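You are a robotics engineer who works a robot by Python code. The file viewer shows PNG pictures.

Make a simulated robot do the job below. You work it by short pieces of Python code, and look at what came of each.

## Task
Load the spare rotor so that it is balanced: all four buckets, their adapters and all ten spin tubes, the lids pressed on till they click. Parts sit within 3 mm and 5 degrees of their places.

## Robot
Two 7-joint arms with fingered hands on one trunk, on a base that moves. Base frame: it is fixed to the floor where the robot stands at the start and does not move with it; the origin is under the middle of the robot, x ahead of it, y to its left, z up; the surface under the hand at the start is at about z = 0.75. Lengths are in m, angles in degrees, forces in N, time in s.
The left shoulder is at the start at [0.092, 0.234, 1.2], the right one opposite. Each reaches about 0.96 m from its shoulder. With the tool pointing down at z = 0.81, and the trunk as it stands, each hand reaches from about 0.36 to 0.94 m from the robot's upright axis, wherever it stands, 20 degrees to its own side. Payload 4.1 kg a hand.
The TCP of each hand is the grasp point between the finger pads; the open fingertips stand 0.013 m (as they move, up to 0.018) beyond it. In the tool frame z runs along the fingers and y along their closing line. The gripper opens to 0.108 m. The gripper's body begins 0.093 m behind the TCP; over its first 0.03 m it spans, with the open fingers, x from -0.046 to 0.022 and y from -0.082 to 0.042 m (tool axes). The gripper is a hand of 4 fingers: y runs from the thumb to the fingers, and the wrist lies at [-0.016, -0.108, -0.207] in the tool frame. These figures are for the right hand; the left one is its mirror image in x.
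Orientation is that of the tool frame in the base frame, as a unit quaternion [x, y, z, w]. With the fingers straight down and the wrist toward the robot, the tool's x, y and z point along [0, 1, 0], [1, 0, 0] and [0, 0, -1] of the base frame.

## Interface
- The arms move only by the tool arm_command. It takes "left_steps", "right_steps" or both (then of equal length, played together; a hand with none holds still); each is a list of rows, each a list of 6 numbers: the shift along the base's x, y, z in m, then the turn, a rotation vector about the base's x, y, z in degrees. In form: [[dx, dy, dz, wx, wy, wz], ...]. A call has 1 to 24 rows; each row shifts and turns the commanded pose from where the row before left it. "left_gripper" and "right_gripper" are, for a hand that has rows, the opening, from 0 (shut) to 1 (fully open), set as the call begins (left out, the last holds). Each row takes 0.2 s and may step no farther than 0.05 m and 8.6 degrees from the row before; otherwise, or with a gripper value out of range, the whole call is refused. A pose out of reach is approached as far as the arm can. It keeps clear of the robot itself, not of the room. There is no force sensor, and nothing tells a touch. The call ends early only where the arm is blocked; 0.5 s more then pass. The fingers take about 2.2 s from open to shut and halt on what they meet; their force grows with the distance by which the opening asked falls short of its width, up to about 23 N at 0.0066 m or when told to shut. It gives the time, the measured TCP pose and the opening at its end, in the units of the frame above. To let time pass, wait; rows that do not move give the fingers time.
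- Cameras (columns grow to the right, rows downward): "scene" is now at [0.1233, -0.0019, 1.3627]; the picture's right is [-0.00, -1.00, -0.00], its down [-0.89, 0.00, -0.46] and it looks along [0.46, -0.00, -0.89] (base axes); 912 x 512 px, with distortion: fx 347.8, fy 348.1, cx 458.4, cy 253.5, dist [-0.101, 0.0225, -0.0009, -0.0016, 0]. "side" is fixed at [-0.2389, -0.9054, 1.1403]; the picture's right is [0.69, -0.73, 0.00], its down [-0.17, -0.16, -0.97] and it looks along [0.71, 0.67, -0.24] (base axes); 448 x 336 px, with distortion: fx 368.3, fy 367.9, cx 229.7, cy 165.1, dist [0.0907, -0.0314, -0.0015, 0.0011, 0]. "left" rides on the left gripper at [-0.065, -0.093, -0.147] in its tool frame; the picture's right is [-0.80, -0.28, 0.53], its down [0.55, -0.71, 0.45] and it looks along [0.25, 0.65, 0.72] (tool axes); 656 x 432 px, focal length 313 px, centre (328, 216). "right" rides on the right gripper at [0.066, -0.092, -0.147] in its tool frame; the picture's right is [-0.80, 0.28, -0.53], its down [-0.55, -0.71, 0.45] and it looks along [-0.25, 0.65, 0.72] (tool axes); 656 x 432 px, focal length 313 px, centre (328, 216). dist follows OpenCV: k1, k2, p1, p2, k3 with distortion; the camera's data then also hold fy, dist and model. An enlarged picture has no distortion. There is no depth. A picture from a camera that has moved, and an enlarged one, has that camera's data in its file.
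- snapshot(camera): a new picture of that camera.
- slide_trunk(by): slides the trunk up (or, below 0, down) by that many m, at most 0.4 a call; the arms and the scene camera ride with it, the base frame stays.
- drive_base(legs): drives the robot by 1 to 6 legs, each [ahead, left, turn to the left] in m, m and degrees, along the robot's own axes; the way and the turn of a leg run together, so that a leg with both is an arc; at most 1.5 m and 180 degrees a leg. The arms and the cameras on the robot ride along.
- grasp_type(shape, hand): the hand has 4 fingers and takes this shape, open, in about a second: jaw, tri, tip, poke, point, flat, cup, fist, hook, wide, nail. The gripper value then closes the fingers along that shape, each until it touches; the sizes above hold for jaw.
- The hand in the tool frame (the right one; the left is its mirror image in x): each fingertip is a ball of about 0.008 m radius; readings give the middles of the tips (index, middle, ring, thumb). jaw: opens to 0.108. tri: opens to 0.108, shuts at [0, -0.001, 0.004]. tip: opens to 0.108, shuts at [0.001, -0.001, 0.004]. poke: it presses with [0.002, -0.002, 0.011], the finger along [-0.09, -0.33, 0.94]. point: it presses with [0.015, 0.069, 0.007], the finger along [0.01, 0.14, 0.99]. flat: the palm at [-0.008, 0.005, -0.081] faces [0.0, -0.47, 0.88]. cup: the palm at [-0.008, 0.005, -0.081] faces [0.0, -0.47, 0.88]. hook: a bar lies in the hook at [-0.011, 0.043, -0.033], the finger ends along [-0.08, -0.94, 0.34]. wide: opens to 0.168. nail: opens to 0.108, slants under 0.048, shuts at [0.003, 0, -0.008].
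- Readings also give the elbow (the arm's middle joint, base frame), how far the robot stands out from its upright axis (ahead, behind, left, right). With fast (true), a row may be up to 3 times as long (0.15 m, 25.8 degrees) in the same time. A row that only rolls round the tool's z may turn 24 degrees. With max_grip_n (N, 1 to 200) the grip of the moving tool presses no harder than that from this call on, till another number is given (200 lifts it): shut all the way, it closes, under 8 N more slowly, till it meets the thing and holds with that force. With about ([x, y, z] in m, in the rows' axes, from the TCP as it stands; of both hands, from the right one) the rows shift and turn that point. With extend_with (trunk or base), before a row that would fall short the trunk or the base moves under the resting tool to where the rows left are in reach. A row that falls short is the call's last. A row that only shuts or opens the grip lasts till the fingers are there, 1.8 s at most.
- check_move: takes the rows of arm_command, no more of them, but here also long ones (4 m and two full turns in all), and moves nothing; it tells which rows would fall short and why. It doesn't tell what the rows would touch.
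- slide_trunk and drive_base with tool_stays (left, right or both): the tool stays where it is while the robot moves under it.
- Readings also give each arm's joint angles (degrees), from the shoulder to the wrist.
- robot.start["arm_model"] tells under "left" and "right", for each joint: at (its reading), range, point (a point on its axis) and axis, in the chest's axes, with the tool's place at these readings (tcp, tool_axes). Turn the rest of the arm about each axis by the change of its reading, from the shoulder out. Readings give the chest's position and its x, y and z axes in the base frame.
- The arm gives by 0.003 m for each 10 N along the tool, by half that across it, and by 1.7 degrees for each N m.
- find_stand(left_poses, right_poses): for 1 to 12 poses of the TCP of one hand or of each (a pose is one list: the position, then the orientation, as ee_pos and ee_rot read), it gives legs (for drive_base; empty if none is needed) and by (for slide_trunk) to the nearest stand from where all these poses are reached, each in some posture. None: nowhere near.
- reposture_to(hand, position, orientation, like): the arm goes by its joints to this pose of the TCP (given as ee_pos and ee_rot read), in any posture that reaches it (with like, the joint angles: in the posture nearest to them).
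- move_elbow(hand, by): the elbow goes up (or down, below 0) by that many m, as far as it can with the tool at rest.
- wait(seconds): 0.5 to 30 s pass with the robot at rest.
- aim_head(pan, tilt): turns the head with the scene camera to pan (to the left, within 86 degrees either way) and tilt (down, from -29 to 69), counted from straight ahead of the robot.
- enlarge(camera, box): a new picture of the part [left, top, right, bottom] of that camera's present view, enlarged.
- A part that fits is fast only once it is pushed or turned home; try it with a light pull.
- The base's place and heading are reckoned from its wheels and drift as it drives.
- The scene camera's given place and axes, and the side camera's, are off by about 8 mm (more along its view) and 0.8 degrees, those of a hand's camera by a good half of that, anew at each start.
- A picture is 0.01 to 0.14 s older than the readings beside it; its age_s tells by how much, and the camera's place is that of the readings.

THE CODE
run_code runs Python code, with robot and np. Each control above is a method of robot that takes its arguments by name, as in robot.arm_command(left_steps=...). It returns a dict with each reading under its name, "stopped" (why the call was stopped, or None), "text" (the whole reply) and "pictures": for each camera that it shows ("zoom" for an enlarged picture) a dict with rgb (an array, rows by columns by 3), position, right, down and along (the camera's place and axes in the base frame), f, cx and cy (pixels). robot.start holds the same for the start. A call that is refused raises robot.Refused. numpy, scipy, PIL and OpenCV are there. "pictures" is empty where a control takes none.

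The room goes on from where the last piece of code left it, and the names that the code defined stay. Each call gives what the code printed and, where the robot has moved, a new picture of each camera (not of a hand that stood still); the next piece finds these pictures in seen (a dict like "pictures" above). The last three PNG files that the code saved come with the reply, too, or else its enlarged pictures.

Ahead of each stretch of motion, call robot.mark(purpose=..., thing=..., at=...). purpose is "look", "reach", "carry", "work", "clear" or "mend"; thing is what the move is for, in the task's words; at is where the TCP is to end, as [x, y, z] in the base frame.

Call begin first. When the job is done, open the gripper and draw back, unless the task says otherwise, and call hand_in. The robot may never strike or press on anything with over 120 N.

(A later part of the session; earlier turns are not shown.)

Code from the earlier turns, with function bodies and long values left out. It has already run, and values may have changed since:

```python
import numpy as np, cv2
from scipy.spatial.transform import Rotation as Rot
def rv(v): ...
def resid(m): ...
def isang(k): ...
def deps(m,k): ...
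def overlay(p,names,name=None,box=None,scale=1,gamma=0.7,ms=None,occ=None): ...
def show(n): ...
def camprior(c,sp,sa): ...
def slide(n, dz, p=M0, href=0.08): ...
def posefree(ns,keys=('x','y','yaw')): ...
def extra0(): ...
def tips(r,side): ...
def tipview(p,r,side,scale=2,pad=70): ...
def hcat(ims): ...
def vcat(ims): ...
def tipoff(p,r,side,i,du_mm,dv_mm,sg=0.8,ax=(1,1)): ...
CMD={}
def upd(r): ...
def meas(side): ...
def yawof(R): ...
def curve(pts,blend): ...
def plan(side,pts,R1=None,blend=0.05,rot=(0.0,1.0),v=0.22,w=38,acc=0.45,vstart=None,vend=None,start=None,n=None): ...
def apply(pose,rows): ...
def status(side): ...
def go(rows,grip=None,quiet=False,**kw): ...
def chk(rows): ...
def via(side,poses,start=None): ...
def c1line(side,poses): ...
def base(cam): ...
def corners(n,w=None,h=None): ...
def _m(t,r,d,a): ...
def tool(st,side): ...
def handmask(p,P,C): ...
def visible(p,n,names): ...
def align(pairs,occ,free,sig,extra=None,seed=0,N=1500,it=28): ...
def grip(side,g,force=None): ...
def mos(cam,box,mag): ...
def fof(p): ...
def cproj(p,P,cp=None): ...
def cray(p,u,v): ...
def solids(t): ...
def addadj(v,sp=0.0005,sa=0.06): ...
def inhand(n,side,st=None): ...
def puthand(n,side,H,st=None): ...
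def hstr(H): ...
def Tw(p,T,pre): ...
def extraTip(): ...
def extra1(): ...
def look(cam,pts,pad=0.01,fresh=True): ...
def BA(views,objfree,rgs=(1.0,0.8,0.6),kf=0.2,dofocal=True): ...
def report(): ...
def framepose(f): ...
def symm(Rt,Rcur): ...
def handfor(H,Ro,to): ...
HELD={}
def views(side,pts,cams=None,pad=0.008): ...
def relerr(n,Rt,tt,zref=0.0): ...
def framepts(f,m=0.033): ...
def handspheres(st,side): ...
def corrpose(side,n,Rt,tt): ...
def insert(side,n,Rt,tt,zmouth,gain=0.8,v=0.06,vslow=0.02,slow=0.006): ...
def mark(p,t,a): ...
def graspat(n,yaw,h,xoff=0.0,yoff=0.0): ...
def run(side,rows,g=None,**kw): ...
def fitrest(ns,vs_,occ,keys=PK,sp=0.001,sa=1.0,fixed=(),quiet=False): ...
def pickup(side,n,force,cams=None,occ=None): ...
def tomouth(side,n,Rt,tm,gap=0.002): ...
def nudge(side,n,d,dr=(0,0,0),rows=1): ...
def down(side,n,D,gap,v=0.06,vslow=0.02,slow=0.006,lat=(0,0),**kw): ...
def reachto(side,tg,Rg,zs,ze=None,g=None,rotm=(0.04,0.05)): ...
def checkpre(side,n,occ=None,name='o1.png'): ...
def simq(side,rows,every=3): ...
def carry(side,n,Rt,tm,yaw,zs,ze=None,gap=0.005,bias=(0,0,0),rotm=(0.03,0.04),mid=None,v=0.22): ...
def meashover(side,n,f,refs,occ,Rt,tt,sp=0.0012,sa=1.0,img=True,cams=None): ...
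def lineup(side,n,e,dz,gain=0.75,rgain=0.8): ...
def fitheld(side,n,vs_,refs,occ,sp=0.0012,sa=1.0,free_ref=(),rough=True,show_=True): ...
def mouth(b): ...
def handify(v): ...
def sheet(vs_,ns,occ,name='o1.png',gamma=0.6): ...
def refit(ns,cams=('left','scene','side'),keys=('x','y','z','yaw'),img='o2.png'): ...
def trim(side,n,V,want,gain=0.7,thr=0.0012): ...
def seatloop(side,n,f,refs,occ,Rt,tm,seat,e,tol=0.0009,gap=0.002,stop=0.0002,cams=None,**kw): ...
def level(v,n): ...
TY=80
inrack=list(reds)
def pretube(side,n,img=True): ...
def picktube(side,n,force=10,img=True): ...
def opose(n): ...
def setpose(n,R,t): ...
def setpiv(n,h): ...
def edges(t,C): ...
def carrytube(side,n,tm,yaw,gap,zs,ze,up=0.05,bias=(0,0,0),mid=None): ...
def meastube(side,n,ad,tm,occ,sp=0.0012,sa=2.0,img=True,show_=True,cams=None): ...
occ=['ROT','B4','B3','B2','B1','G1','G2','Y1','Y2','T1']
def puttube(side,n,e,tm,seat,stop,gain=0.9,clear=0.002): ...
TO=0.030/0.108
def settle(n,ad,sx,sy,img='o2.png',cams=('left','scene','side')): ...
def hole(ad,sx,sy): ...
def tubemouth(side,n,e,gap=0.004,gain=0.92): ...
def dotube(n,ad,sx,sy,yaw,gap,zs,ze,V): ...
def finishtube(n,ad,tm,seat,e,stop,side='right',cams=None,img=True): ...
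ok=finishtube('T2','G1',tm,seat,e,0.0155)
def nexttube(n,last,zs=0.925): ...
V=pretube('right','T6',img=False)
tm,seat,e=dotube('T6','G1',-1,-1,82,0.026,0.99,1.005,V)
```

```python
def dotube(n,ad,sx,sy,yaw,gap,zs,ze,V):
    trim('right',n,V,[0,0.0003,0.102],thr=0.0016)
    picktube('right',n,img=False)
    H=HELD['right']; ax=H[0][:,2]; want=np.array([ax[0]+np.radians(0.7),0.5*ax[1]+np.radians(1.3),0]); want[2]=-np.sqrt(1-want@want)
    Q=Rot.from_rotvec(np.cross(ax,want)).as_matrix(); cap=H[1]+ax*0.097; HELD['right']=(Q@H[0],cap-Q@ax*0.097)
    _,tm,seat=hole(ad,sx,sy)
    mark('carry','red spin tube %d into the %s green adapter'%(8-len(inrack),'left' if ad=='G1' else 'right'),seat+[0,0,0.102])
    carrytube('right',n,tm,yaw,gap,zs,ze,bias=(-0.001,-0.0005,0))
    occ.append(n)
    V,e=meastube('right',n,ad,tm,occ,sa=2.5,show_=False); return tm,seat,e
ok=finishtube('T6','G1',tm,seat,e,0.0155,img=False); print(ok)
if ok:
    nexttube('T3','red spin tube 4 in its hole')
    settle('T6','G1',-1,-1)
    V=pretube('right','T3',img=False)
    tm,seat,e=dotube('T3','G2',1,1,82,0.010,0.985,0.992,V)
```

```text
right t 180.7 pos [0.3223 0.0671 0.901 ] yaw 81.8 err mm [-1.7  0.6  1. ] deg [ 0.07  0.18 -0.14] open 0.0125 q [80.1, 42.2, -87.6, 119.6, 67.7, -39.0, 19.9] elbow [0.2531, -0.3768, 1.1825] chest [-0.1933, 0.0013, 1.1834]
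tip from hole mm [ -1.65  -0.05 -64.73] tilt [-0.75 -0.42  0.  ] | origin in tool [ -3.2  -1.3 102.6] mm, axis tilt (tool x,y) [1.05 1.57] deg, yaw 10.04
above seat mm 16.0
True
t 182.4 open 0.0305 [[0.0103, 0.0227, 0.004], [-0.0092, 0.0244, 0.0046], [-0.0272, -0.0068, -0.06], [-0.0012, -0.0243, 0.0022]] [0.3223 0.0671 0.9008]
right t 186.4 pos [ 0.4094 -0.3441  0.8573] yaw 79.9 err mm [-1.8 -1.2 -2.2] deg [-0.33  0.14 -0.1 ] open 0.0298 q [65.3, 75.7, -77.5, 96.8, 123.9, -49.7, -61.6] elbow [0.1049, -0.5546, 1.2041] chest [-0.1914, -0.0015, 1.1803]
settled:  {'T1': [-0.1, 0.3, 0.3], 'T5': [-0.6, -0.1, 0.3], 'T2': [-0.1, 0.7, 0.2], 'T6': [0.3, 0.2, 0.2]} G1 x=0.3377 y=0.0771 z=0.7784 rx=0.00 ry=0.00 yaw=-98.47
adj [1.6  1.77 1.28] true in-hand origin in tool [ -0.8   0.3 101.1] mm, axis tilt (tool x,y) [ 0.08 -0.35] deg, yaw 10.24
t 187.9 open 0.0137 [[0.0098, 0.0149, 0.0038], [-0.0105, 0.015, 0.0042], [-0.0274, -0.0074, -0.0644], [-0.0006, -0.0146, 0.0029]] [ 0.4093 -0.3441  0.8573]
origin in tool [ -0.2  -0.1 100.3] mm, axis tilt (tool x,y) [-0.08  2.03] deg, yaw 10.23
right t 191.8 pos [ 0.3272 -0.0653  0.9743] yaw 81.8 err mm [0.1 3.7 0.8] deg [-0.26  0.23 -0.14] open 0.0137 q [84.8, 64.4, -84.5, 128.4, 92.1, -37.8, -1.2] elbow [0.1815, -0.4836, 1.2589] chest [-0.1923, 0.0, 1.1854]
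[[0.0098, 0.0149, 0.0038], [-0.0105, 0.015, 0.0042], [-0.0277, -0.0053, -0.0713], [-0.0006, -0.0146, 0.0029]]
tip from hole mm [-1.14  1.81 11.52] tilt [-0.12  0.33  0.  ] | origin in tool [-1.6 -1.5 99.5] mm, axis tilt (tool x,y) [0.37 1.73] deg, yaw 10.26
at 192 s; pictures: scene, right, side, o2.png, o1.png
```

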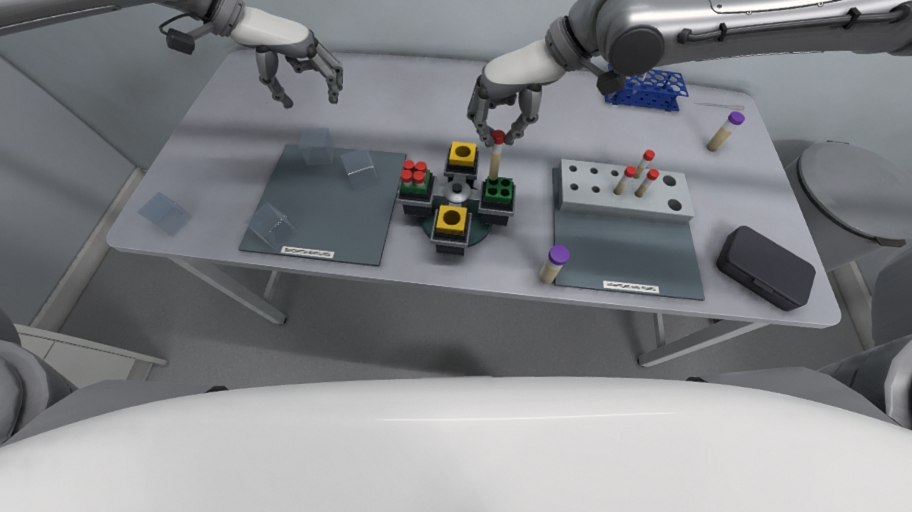

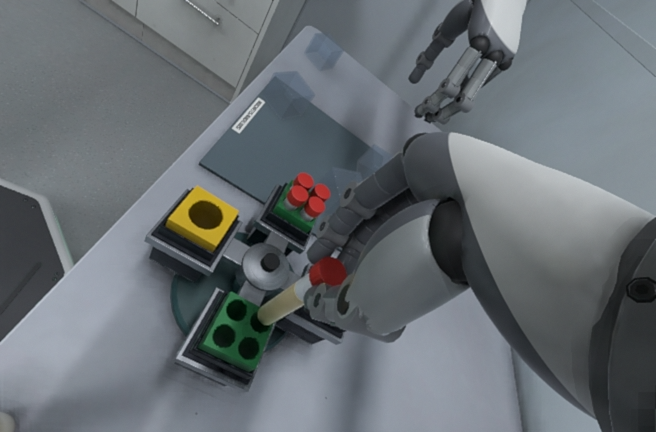

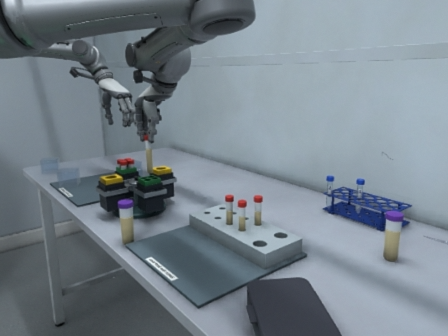

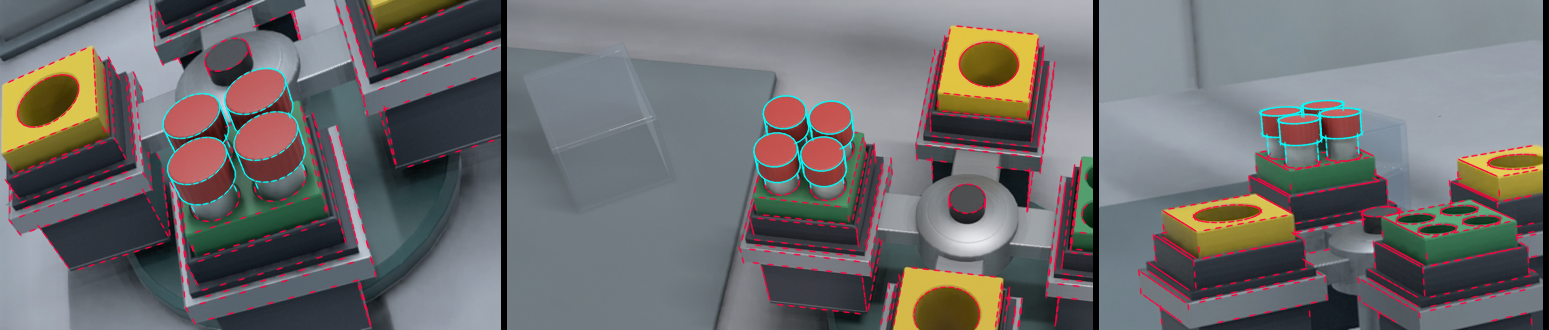

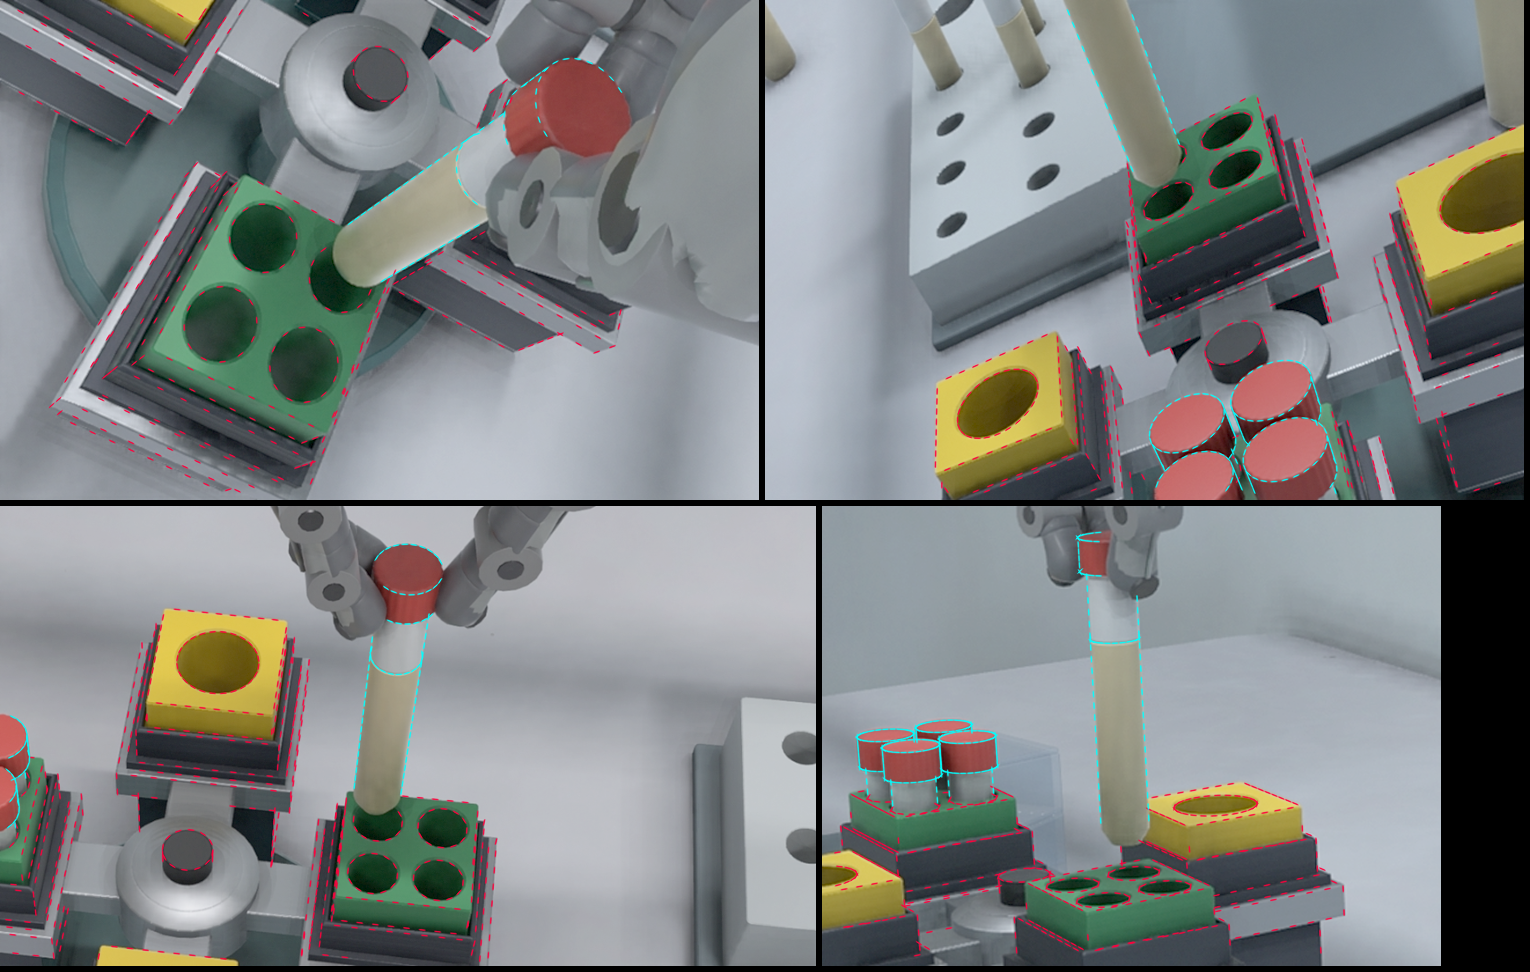

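```python
ok=finishtube('T3','G2',tm,seat,e,0.0015,img=False); print(ok)
if ok:
    nexttube('T7','red spin tube 5 in its hole')
    settle('T3','G2',1,1)
    V=pretube('right','T7',img=False)
    tm,seat,e=dotube('T7','G2',-1,1,97,0.026,0.99,1.005,V)
```

```text
right t 194.5 pos [ 0.3282 -0.0688  0.8819] yaw 82.0 err mm [ 0.7  1.9 -0.9] deg [-0.3  -0.05 -0.04] open 0.0143 q [75.4, 60.3, -89.5, 125.3, 77.5, -32.6, 0.9] elbow [0.1882, -0.482, 1.1999] chest [-0.1936, 0.0015, 1.1848]
tip from hole mm [  0.39  -0.87 -80.8 ] tilt [ 0.23 -0.11  0.  ] | origin in tool [-1.2 -0.5 99.5] mm, axis tilt (tool x,y) [0.19 1.47] deg, yaw 10.15
above seat mm -0.1
True
t 196.0 open 0.0302 [[0.0102, 0.0216, 0.0036], [-0.0094, 0.0227, 0.0041], [-0.0275, -0.0071, -0.0601], [-0.0009, -0.0231, 0.0031]] [ 0.327  -0.0692  0.8813]
right t 198.9 pos [ 0.361  -0.3354  0.8583] yaw 80.1 err mm [-0.7  1.3 -1.2] deg [0.12 0.1  0.13] open 0.0299 q [66.1, 81.5, -82.3, 107.7, 122.9, -43.2, -59.2] elbow [0.0749, -0.5742, 1.2239] chest [-0.1921, 0.0002, 1.184]
settled:  {'T3': [0.2, 0.4, -0.1]} G2 x=0.3170 y=-0.0762 z=0.7789 rx=0.00 ry=0.00 yaw=-8.03
adj [ 0.59 -0.29  0.2 ] true in-hand origin in tool [ -0.8  -1.1 101. ] mm, axis tilt (tool x,y) [0.12 0.1 ] deg, yaw 10.01
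t 200.9 open 0.0126 [[0.0105, 0.012, 0.004], [-0.0101, 0.0115, 0.0038], [-0.0267, -0.0055, -0.0694], [-0.0002, -0.0175, 0.004]] [ 0.3609 -0.3351  0.8581]
origin in tool [ -0.5  -1.4 100.5] mm, axis tilt (tool x,y) [0.13 0.98] deg, yaw 10.01
right t 204.8 pos [ 0.3073 -0.0623  0.9897] yaw 97.0 err mm [ 1.4  1.5 -0.2] deg [-0.48  0.14  0.  ] open 0.0127 q [87.1, 63.0, -80.9, 125.6, 111.1, -44.2, -24.3] elbow [0.1871, -0.4743, 1.2693] chest [-0.1921, 0.0006, 1.1849]
[[0.0105, 0.012, 0.004], [-0.0092, 0.0115, 0.0039], [-0.0276, -0.0034, -0.0706], [-0.0002, -0.0175, 0.004]]
tip from hole mm [-1.04  0.05 28.04] tilt [-0.6   0.53  0.  ] | origin in tool [-0.4 -2.7 98.3] mm, axis tilt (tool x,y) [0.26 1.51] deg, yaw 10.01
at 205 s; pictures: scene, right, side, o2.png, o1.png
```

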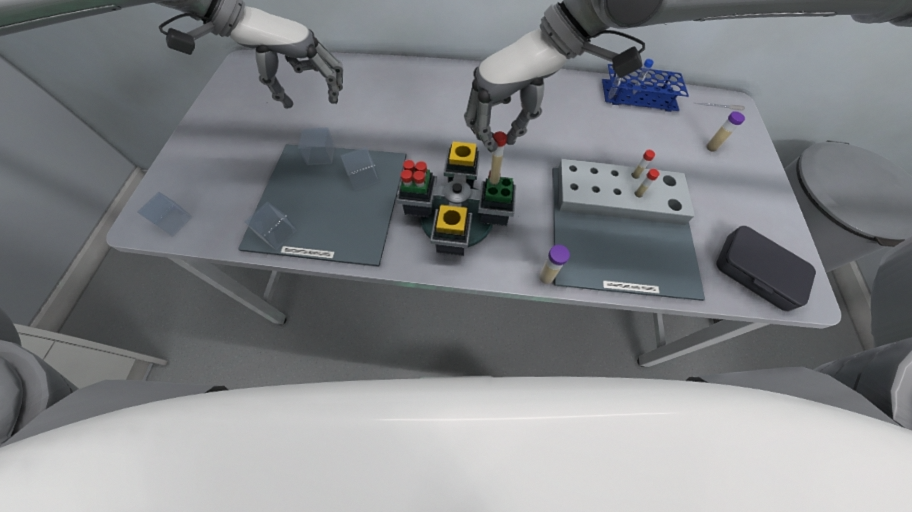

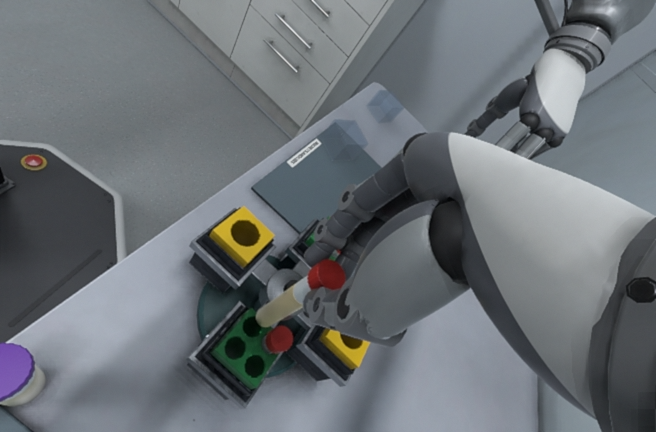

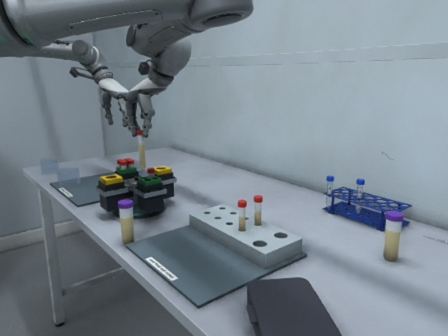

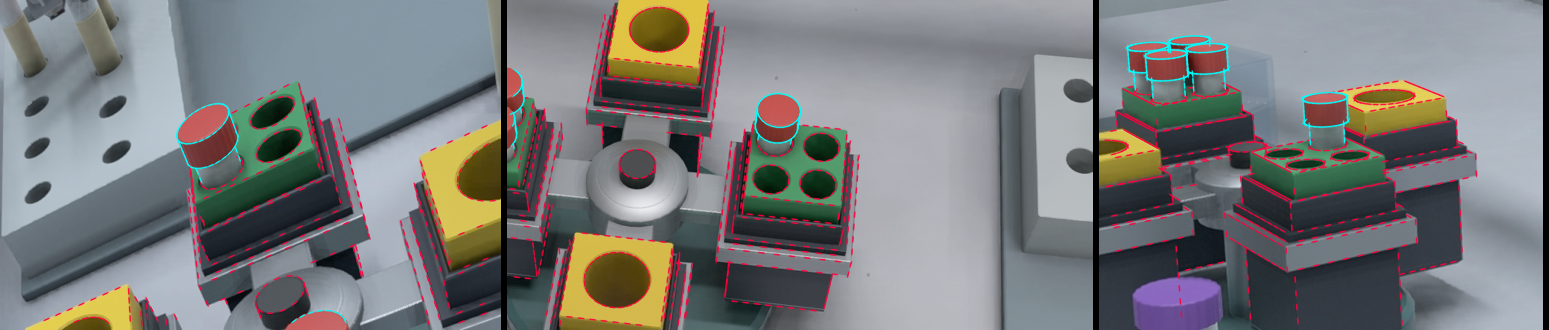

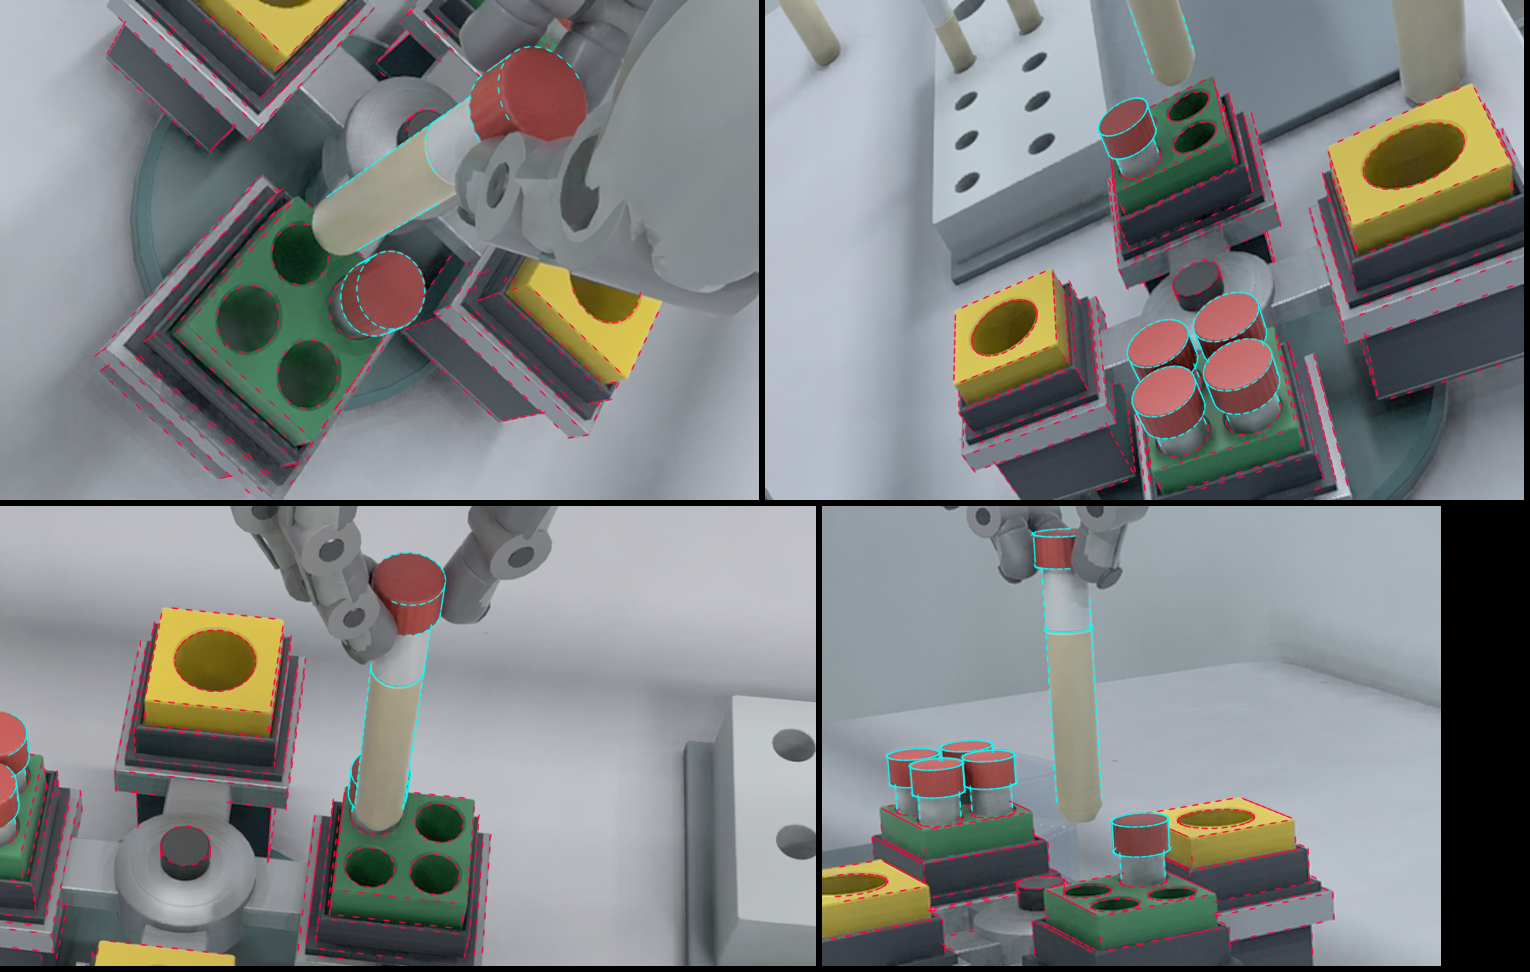

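```python
def nexttube(n,last,zs=0.925):
    mark('clear',last,CMD['right'][0]+[0,0,0.04])
    grip('right',TO)
    tg,Rg=graspat(n,TY,0.1020,0.0,0.0003); tg+=[-0.0002,-0.0003,0.0008]
    mark('reach','red spin tube %d'%(9-len(inrack)),tg)
    p0=CMD['right'][0]; zs=max(zs,p0[2]+0.028)
    rows=plan('right',[[p0[0],p0[1],zs],[tg[0],tg[1],0.915],tg],Rg,blend=[(zs-p0[2]-(0.02 if p0[2]<0.895 else 0.008),0.07),(0.07,0.033)],rot=('m',0.024,0.05),vend=(0.05,0.02),vstart=(0.08,0.01))
    run('right',rows)
ok=finishtube('T7','G2',tm,seat,e,0.002,img=False); print(ok)
if ok:
    nexttube('T4','red spin tube 6 in its hole')
    settle('T7','G2',-1,1)
    V=pretube('right','T4',img=False)
    tm,seat,e=dotube('T4','G2',1,-1,82,0.026,0.99,1.005,V)
```

```text
right t 207.9 pos [ 0.3068 -0.0647  0.883 ] yaw 97.1 err mm [ 0.8  0.1 -0.2] deg [ 0.16 -0.01  0.1 ] open 0.0133 q [78.0, 58.8, -89.0, 123.8, 97.1, -35.2, -24.9] elbow [0.1977, -0.4687, 1.2094] chest [-0.1927, 0.0013, 1.186]
tip from hole mm [  0.21  -1.05 -80.2 ] tilt [ 0.78 -0.15  0.  ] | origin in tool [-1.4 -2.5 99.8] mm, axis tilt (tool x,y) [0.35 1.32] deg, yaw 9.92
above seat mm 0.5
True
t 209.3 open 0.0297 [[0.0098, 0.0228, 0.0049], [-0.0088, 0.0221, 0.0037], [-0.0276, -0.0077, -0.0608], [-0.0002, -0.0233, 0.003]] [ 0.3069 -0.0651  0.8831]
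right t 212.5 pos [ 0.408  -0.3885  0.8597] yaw 80.4 err mm [ 2.4  0.5 -0.6] deg [0.01 0.11 0.36] open 0.0298 q [64.7, 77.7, -78.0, 91.5, 129.3, -53.5, -70.3] elbow [0.0923, -0.5627, 1.2089] chest [-0.1925, -0.0001, 1.1836]
settled:  {'T3': [0.2, 0.3, -0.2], 'T7': [0.0, 0.6, -0.2]} G2 x=0.3169 y=-0.0763 z=0.7789 rx=0.00 ry=0.00 yaw=-7.90
adj [ 0.11 -0.33  0.18] true in-hand origin in tool [  2.1   0.1 102.4] mm, axis tilt (tool x,y) [ 0.11 -0.01] deg, yaw 9.78
trim [-1.5  0.1 -0.3]
t 215.3 open 0.0135 [[0.01, 0.0118, 0.0043], [-0.0101, 0.012, 0.004], [-0.0265, -0.0077, -0.0639], [0.0002, -0.0169, 0.0032]] [ 0.4055 -0.3876  0.8581]
origin in tool [ -0.8  -0.8 100.7] mm, axis tilt (tool x,y) [0.59 0.43] deg, yaw 9.79
right t 219.2 pos [ 0.3257 -0.0884  0.988 ] yaw 81.8 err mm [ 0.3  0.5 -2.1] deg [-0.25  0.1  -0.14] open 0.0115 q [87.0, 67.8, -84.4, 128.6, 99.0, -39.1, -6.1] elbow [0.1684, -0.4963, 1.2764] chest [-0.1926, 0.0004, 1.1825]
[[0.0103, 0.0108, 0.0046], [-0.0109, 0.0103, 0.0042], [-0.0265, -0.0046, -0.0709], [0.0002, -0.0169, 0.0032]]
tip from hole mm [-2.57 -0.39 24.08] tilt [-0.51  1.34  0.  ] | origin in tool [ -0.3  -2.9 100.5] mm, axis tilt (tool x,y) [-0.15  1.65] deg, yaw 9.76
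at 219 s; pictures: scene, right, side, o2.png, o1.png
```

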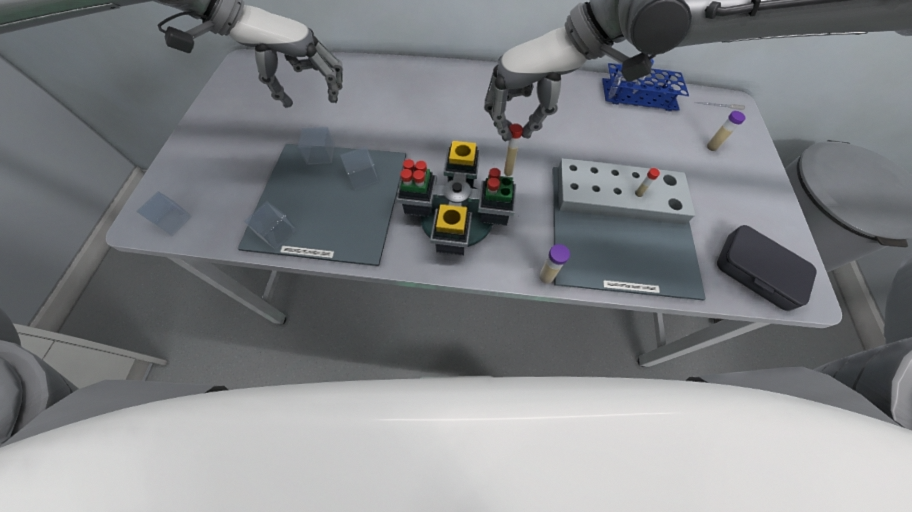

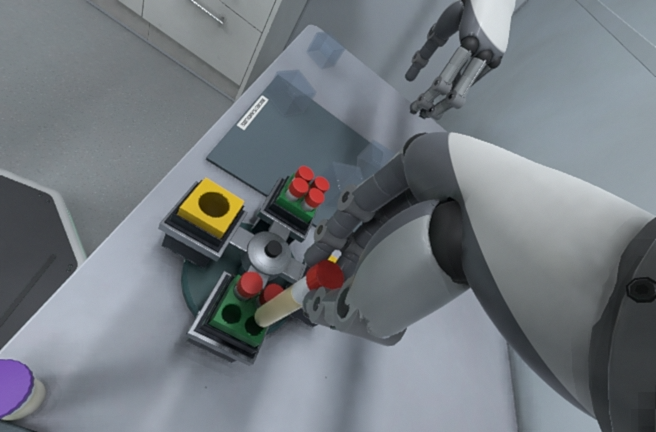

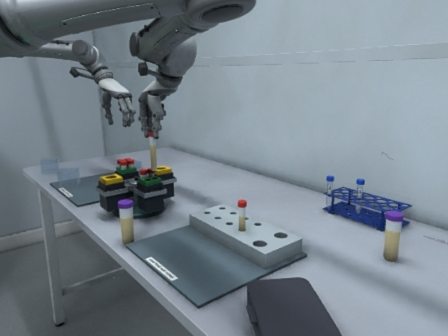

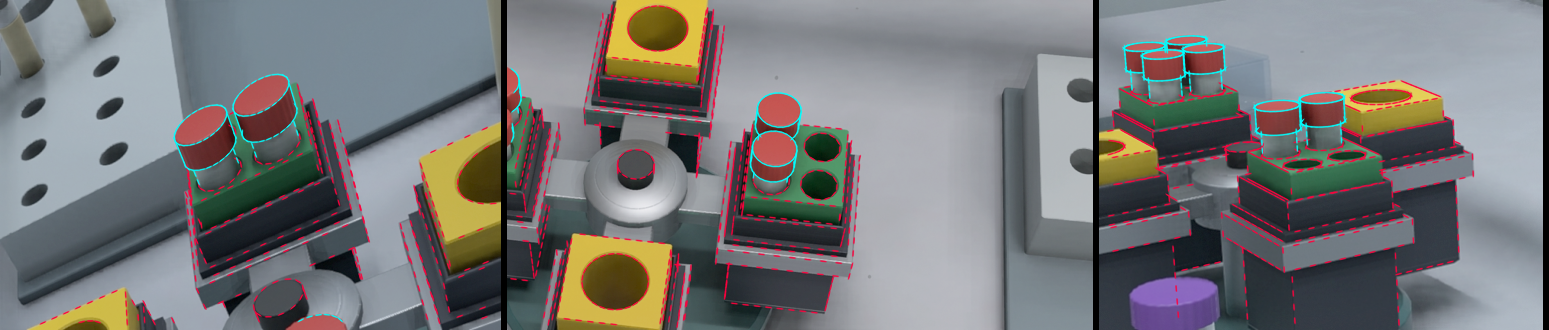

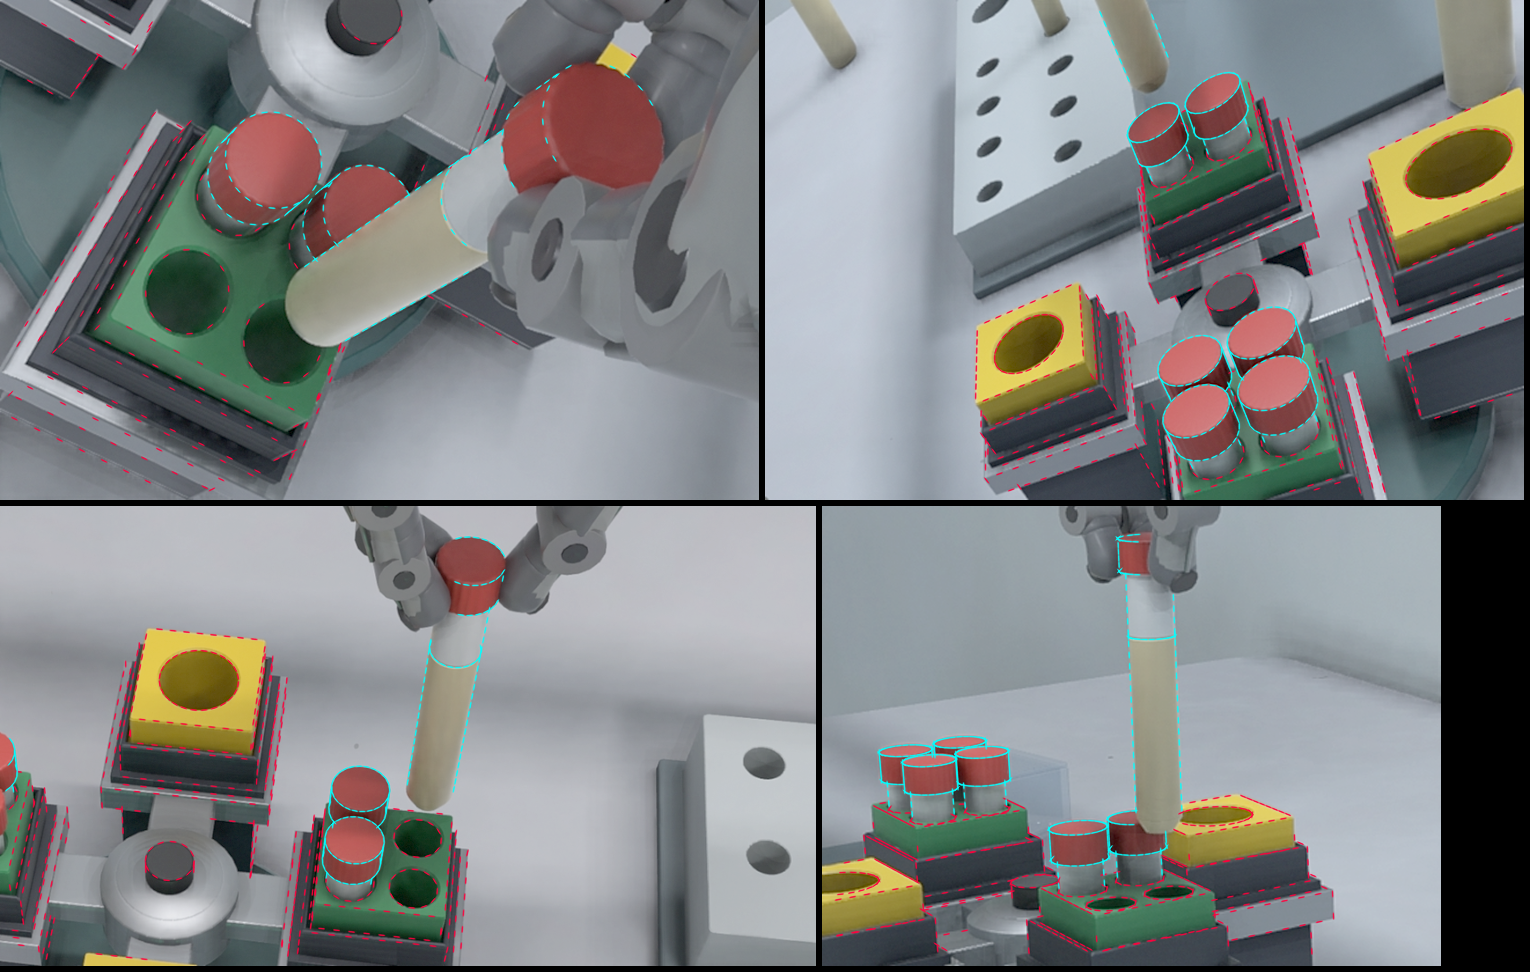

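```python
ok=finishtube('T4','G2',tm,seat,e,0.0168,img=False); print(ok)
if ok:
    nexttube('T8','red spin tube 7 in its hole')
    settle('T4','G2',1,-1)
    V=pretube('right','T8',img=False)
    tm,seat,e=dotube('T8','G2',-1,-1,82,0.027,0.99,1.005,V)
```

```text
right t 222.1 pos [ 0.325  -0.0892  0.9037] yaw 82.0 err mm [-0.5  0.2  1.6] deg [ 0.01  0.11 -0.05] open 0.0116 q [77.5, 64.2, -89.9, 127.6, 81.8, -32.2, -2.1] elbow [0.1714, -0.4956, 1.2232] chest [-0.1916, 0.0007, 1.186]
tip from hole mm [ -1.12  -0.17 -62.64] tilt [-0.   -0.71  0.  ] | origin in tool [ -1.2  -3.1 102.9] mm, axis tilt (tool x,y) [0.71 1.74] deg, yaw 9.69
above seat mm 18.1
True
t 223.5 open 0.0293 [[0.009, 0.0233, 0.0046], [-0.0091, 0.0234, 0.0038], [-0.0269, -0.0081, -0.0614], [-0.0009, -0.0237, 0.0039]] [ 0.3249 -0.0893  0.9038]
right t 226.4 pos [ 0.3539 -0.3841  0.8613] yaw 80.1 err mm [-2.1 -1.2  1. ] deg [-0.08  0.35  0.13] open 0.0295 q [63.9, 84.4, -80.4, 103.4, 128.2, -47.7, -67.2] elbow [0.0579, -0.5788, 1.2284] chest [-0.1925, -0.0001, 1.1835]
settled:  {'T3': [0.2, 0.3, -0.1], 'T7': [0.1, 0.6, -0.2], 'T4': [-0.4, -0.2, -0.2]} G2 x=0.3167 y=-0.0763 z=0.7789 rx=0.00 ry=0.00 yaw=-7.87
adj [1.75 0.62 1.32] true in-hand origin in tool [ -1.    1.6 105.1] mm, axis tilt (tool x,y) [ 0.33 -0.14] deg, yaw 10.01
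trim [ 0.8  0.7 -2.2]
t 229.3 open 0.01 [[0.0089, 0.0124, 0.0055], [-0.0092, 0.0121, 0.005], [-0.0269, -0.0078, -0.0659], [-0.0002, -0.016, 0.0025]] [ 0.3553 -0.3815  0.8602]
origin in tool [ -1.9  -1.  102. ] mm, axis tilt (tool x,y) [0.8  0.93] deg, yaw 10.01
right t 233.1 pos [ 0.3021 -0.0864  0.9914] yaw 81.7 err mm [-0. -0. -1.] deg [-0.13 -0.17 -0.26] open 0.0104 q [87.5, 69.4, -85.7, 133.5, 94.8, -37.5, -1.0] elbow [0.1557, -0.505, 1.281] chest [-0.1934, 0.0007, 1.184]
[[0.0103, 0.0109, 0.0055], [-0.0089, 0.0133, 0.0042], [-0.027, -0.0041, -0.0714], [0.0002, -0.0174, 0.003]]
tip from hole mm [-2.05  0.35 26.68] tilt [ 0.51  0.42 -0.  ] | origin in tool [ -1.6  -1.5 101.3] mm, axis tilt (tool x,y) [0.52 0.86] deg, yaw 10.01
at 233 s; pictures: scene, right, side, o2.png, o1.png
```

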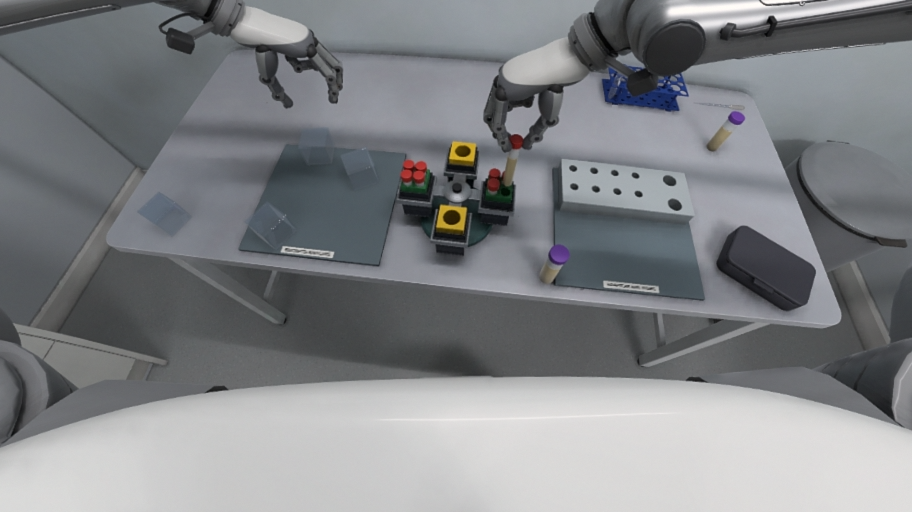

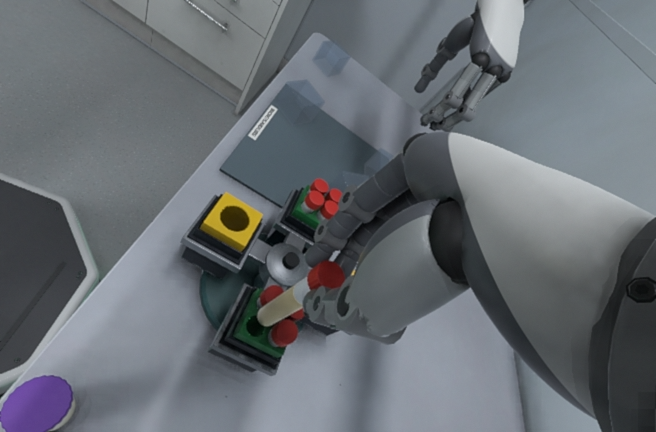

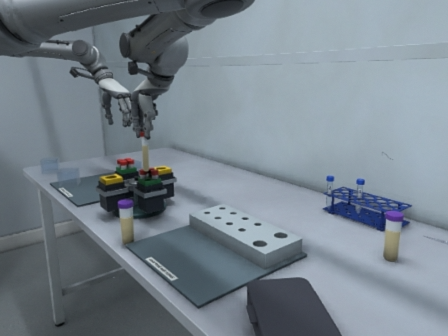

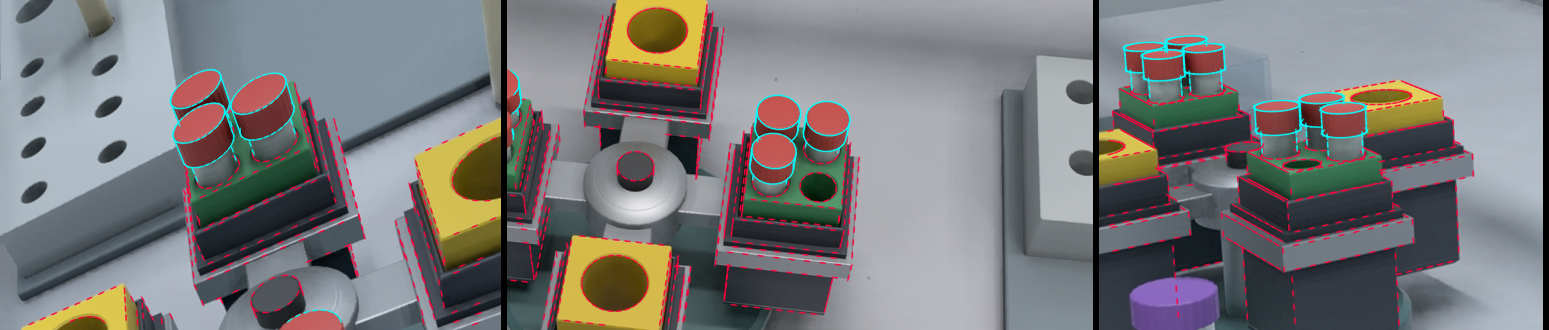

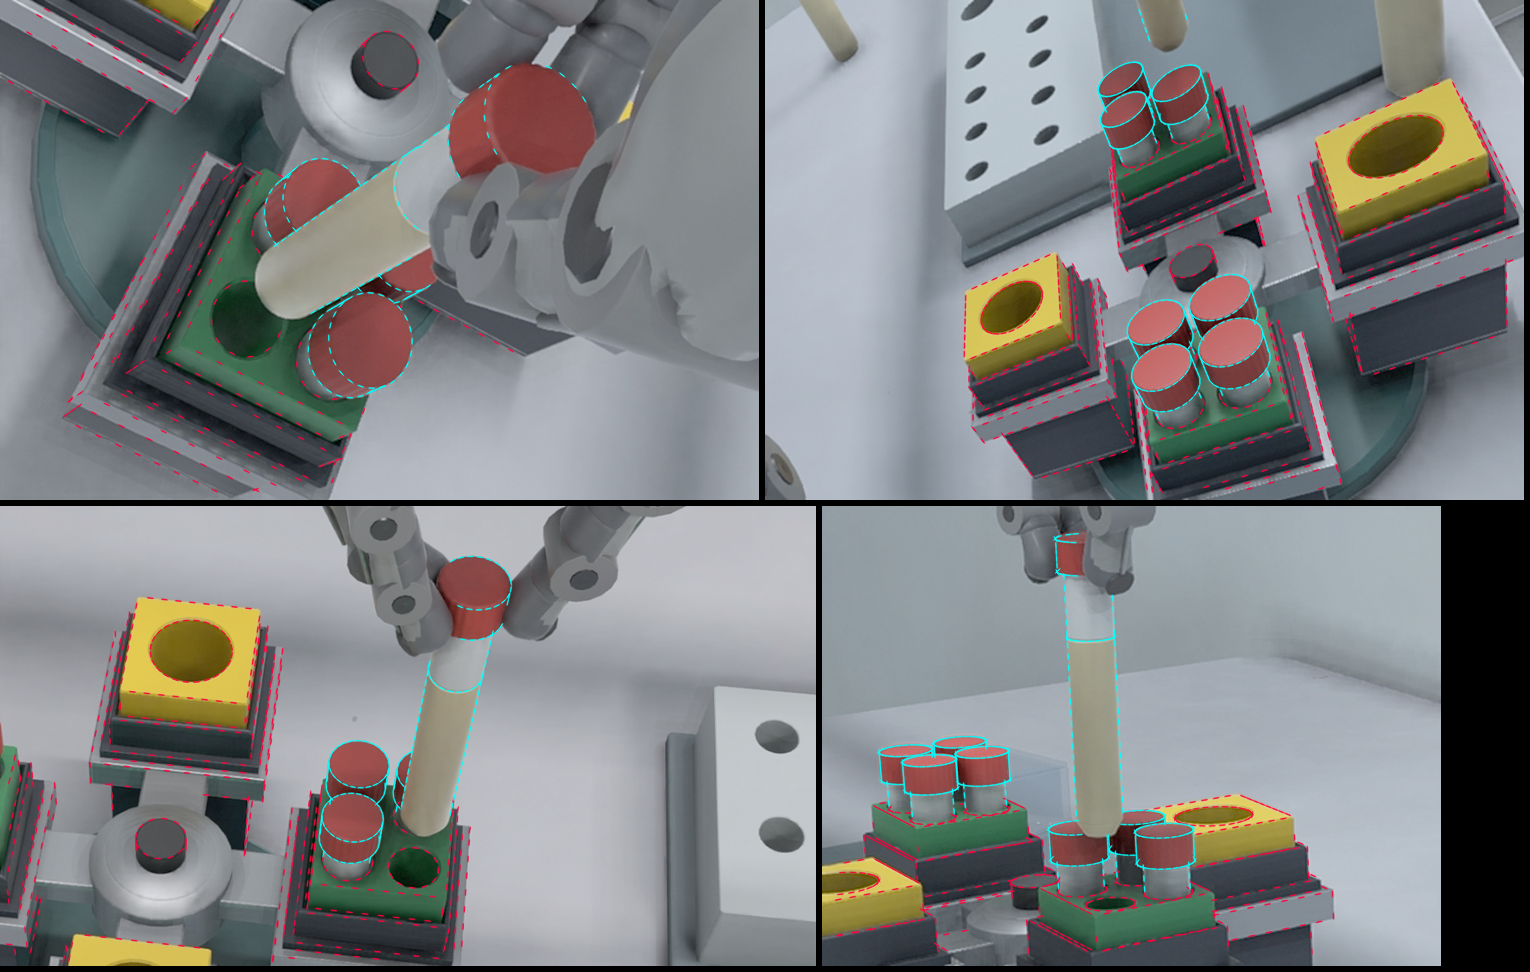

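```python
ok=finishtube('T8','G2',tm,seat,e,0.015); print(ok)
p2=opose('P2')[1]; p1=opose('P1')[1]; y1=opose('Y1')[1]; y2=opose('Y2')[1]; c=CMD['right'][0]
for yw in (110,125,140):
    for yp in (100,115):
        print('P2',yw,yp,c1line('right',[(c+[0,0,0.03],82),([p2[0]+0.04,p2[1]+0.03,0.92],yw-10),([*p2[:2],0.89],yw),([*p2[:2],0.851],yw),([*p2[:2],0.9],yw),([0.22,-0.09,0.985],(yw+yp)/2),([*y1[:2],0.99],yp),([*y1[:2],0.885],yp)])[:150])
for yw in (-30,-10,10,30):
    print('P1',yw,c1line('right',[(c+[0,0,0.03],82),([*p1[:2],0.9],yw),([*p1[:2],0.851],yw),([*p1[:2],0.9],yw),([0.47,-0.33,0.98],40),([*y2[:2],0.99],70),([*y2[:2],0.885],70)])[:150])
```

```text
right t 236.0 pos [ 0.3037 -0.0867  0.9001] yaw 82.3 err mm [ 0.5 -0.8  0.1] deg [-0.25  0.02  0.32] open 0.0114 q [77.9, 64.5, -91.3, 130.7, 78.0, -32.8, 2.4] elbow [0.1708, -0.5004, 1.2205] chest [-0.1917, 0.0011, 1.1853]
tip from hole mm [  0.49  -0.11 -65.  ] tilt [-0.27  0.91  0.  ] | origin in tool [ -1.1  -1.  101.7] mm, axis tilt (tool x,y) [-0.13  1.15] deg, yaw 9.42
above seat mm 15.7
True
P2 110 100 every row is in reach
P2 110 115 every row is in reach
P2 125 100 every row is in reach
P2 125 115 every row is in reach
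P2 140 100 every row is in reach
P2 140 115 every row is in reach
P1 -30 every row is in reach
P1 -10 every row is in reach
P1 10 every row is in reach
P1 30 right hand would fall short: row 2, 3, 4 (row 2: the arm is stretched; short by 0.02 m and 2.0 degrees; another posture of the arm reaches the last po
at 236 s; pictures: scene, right, side, o1.png
```

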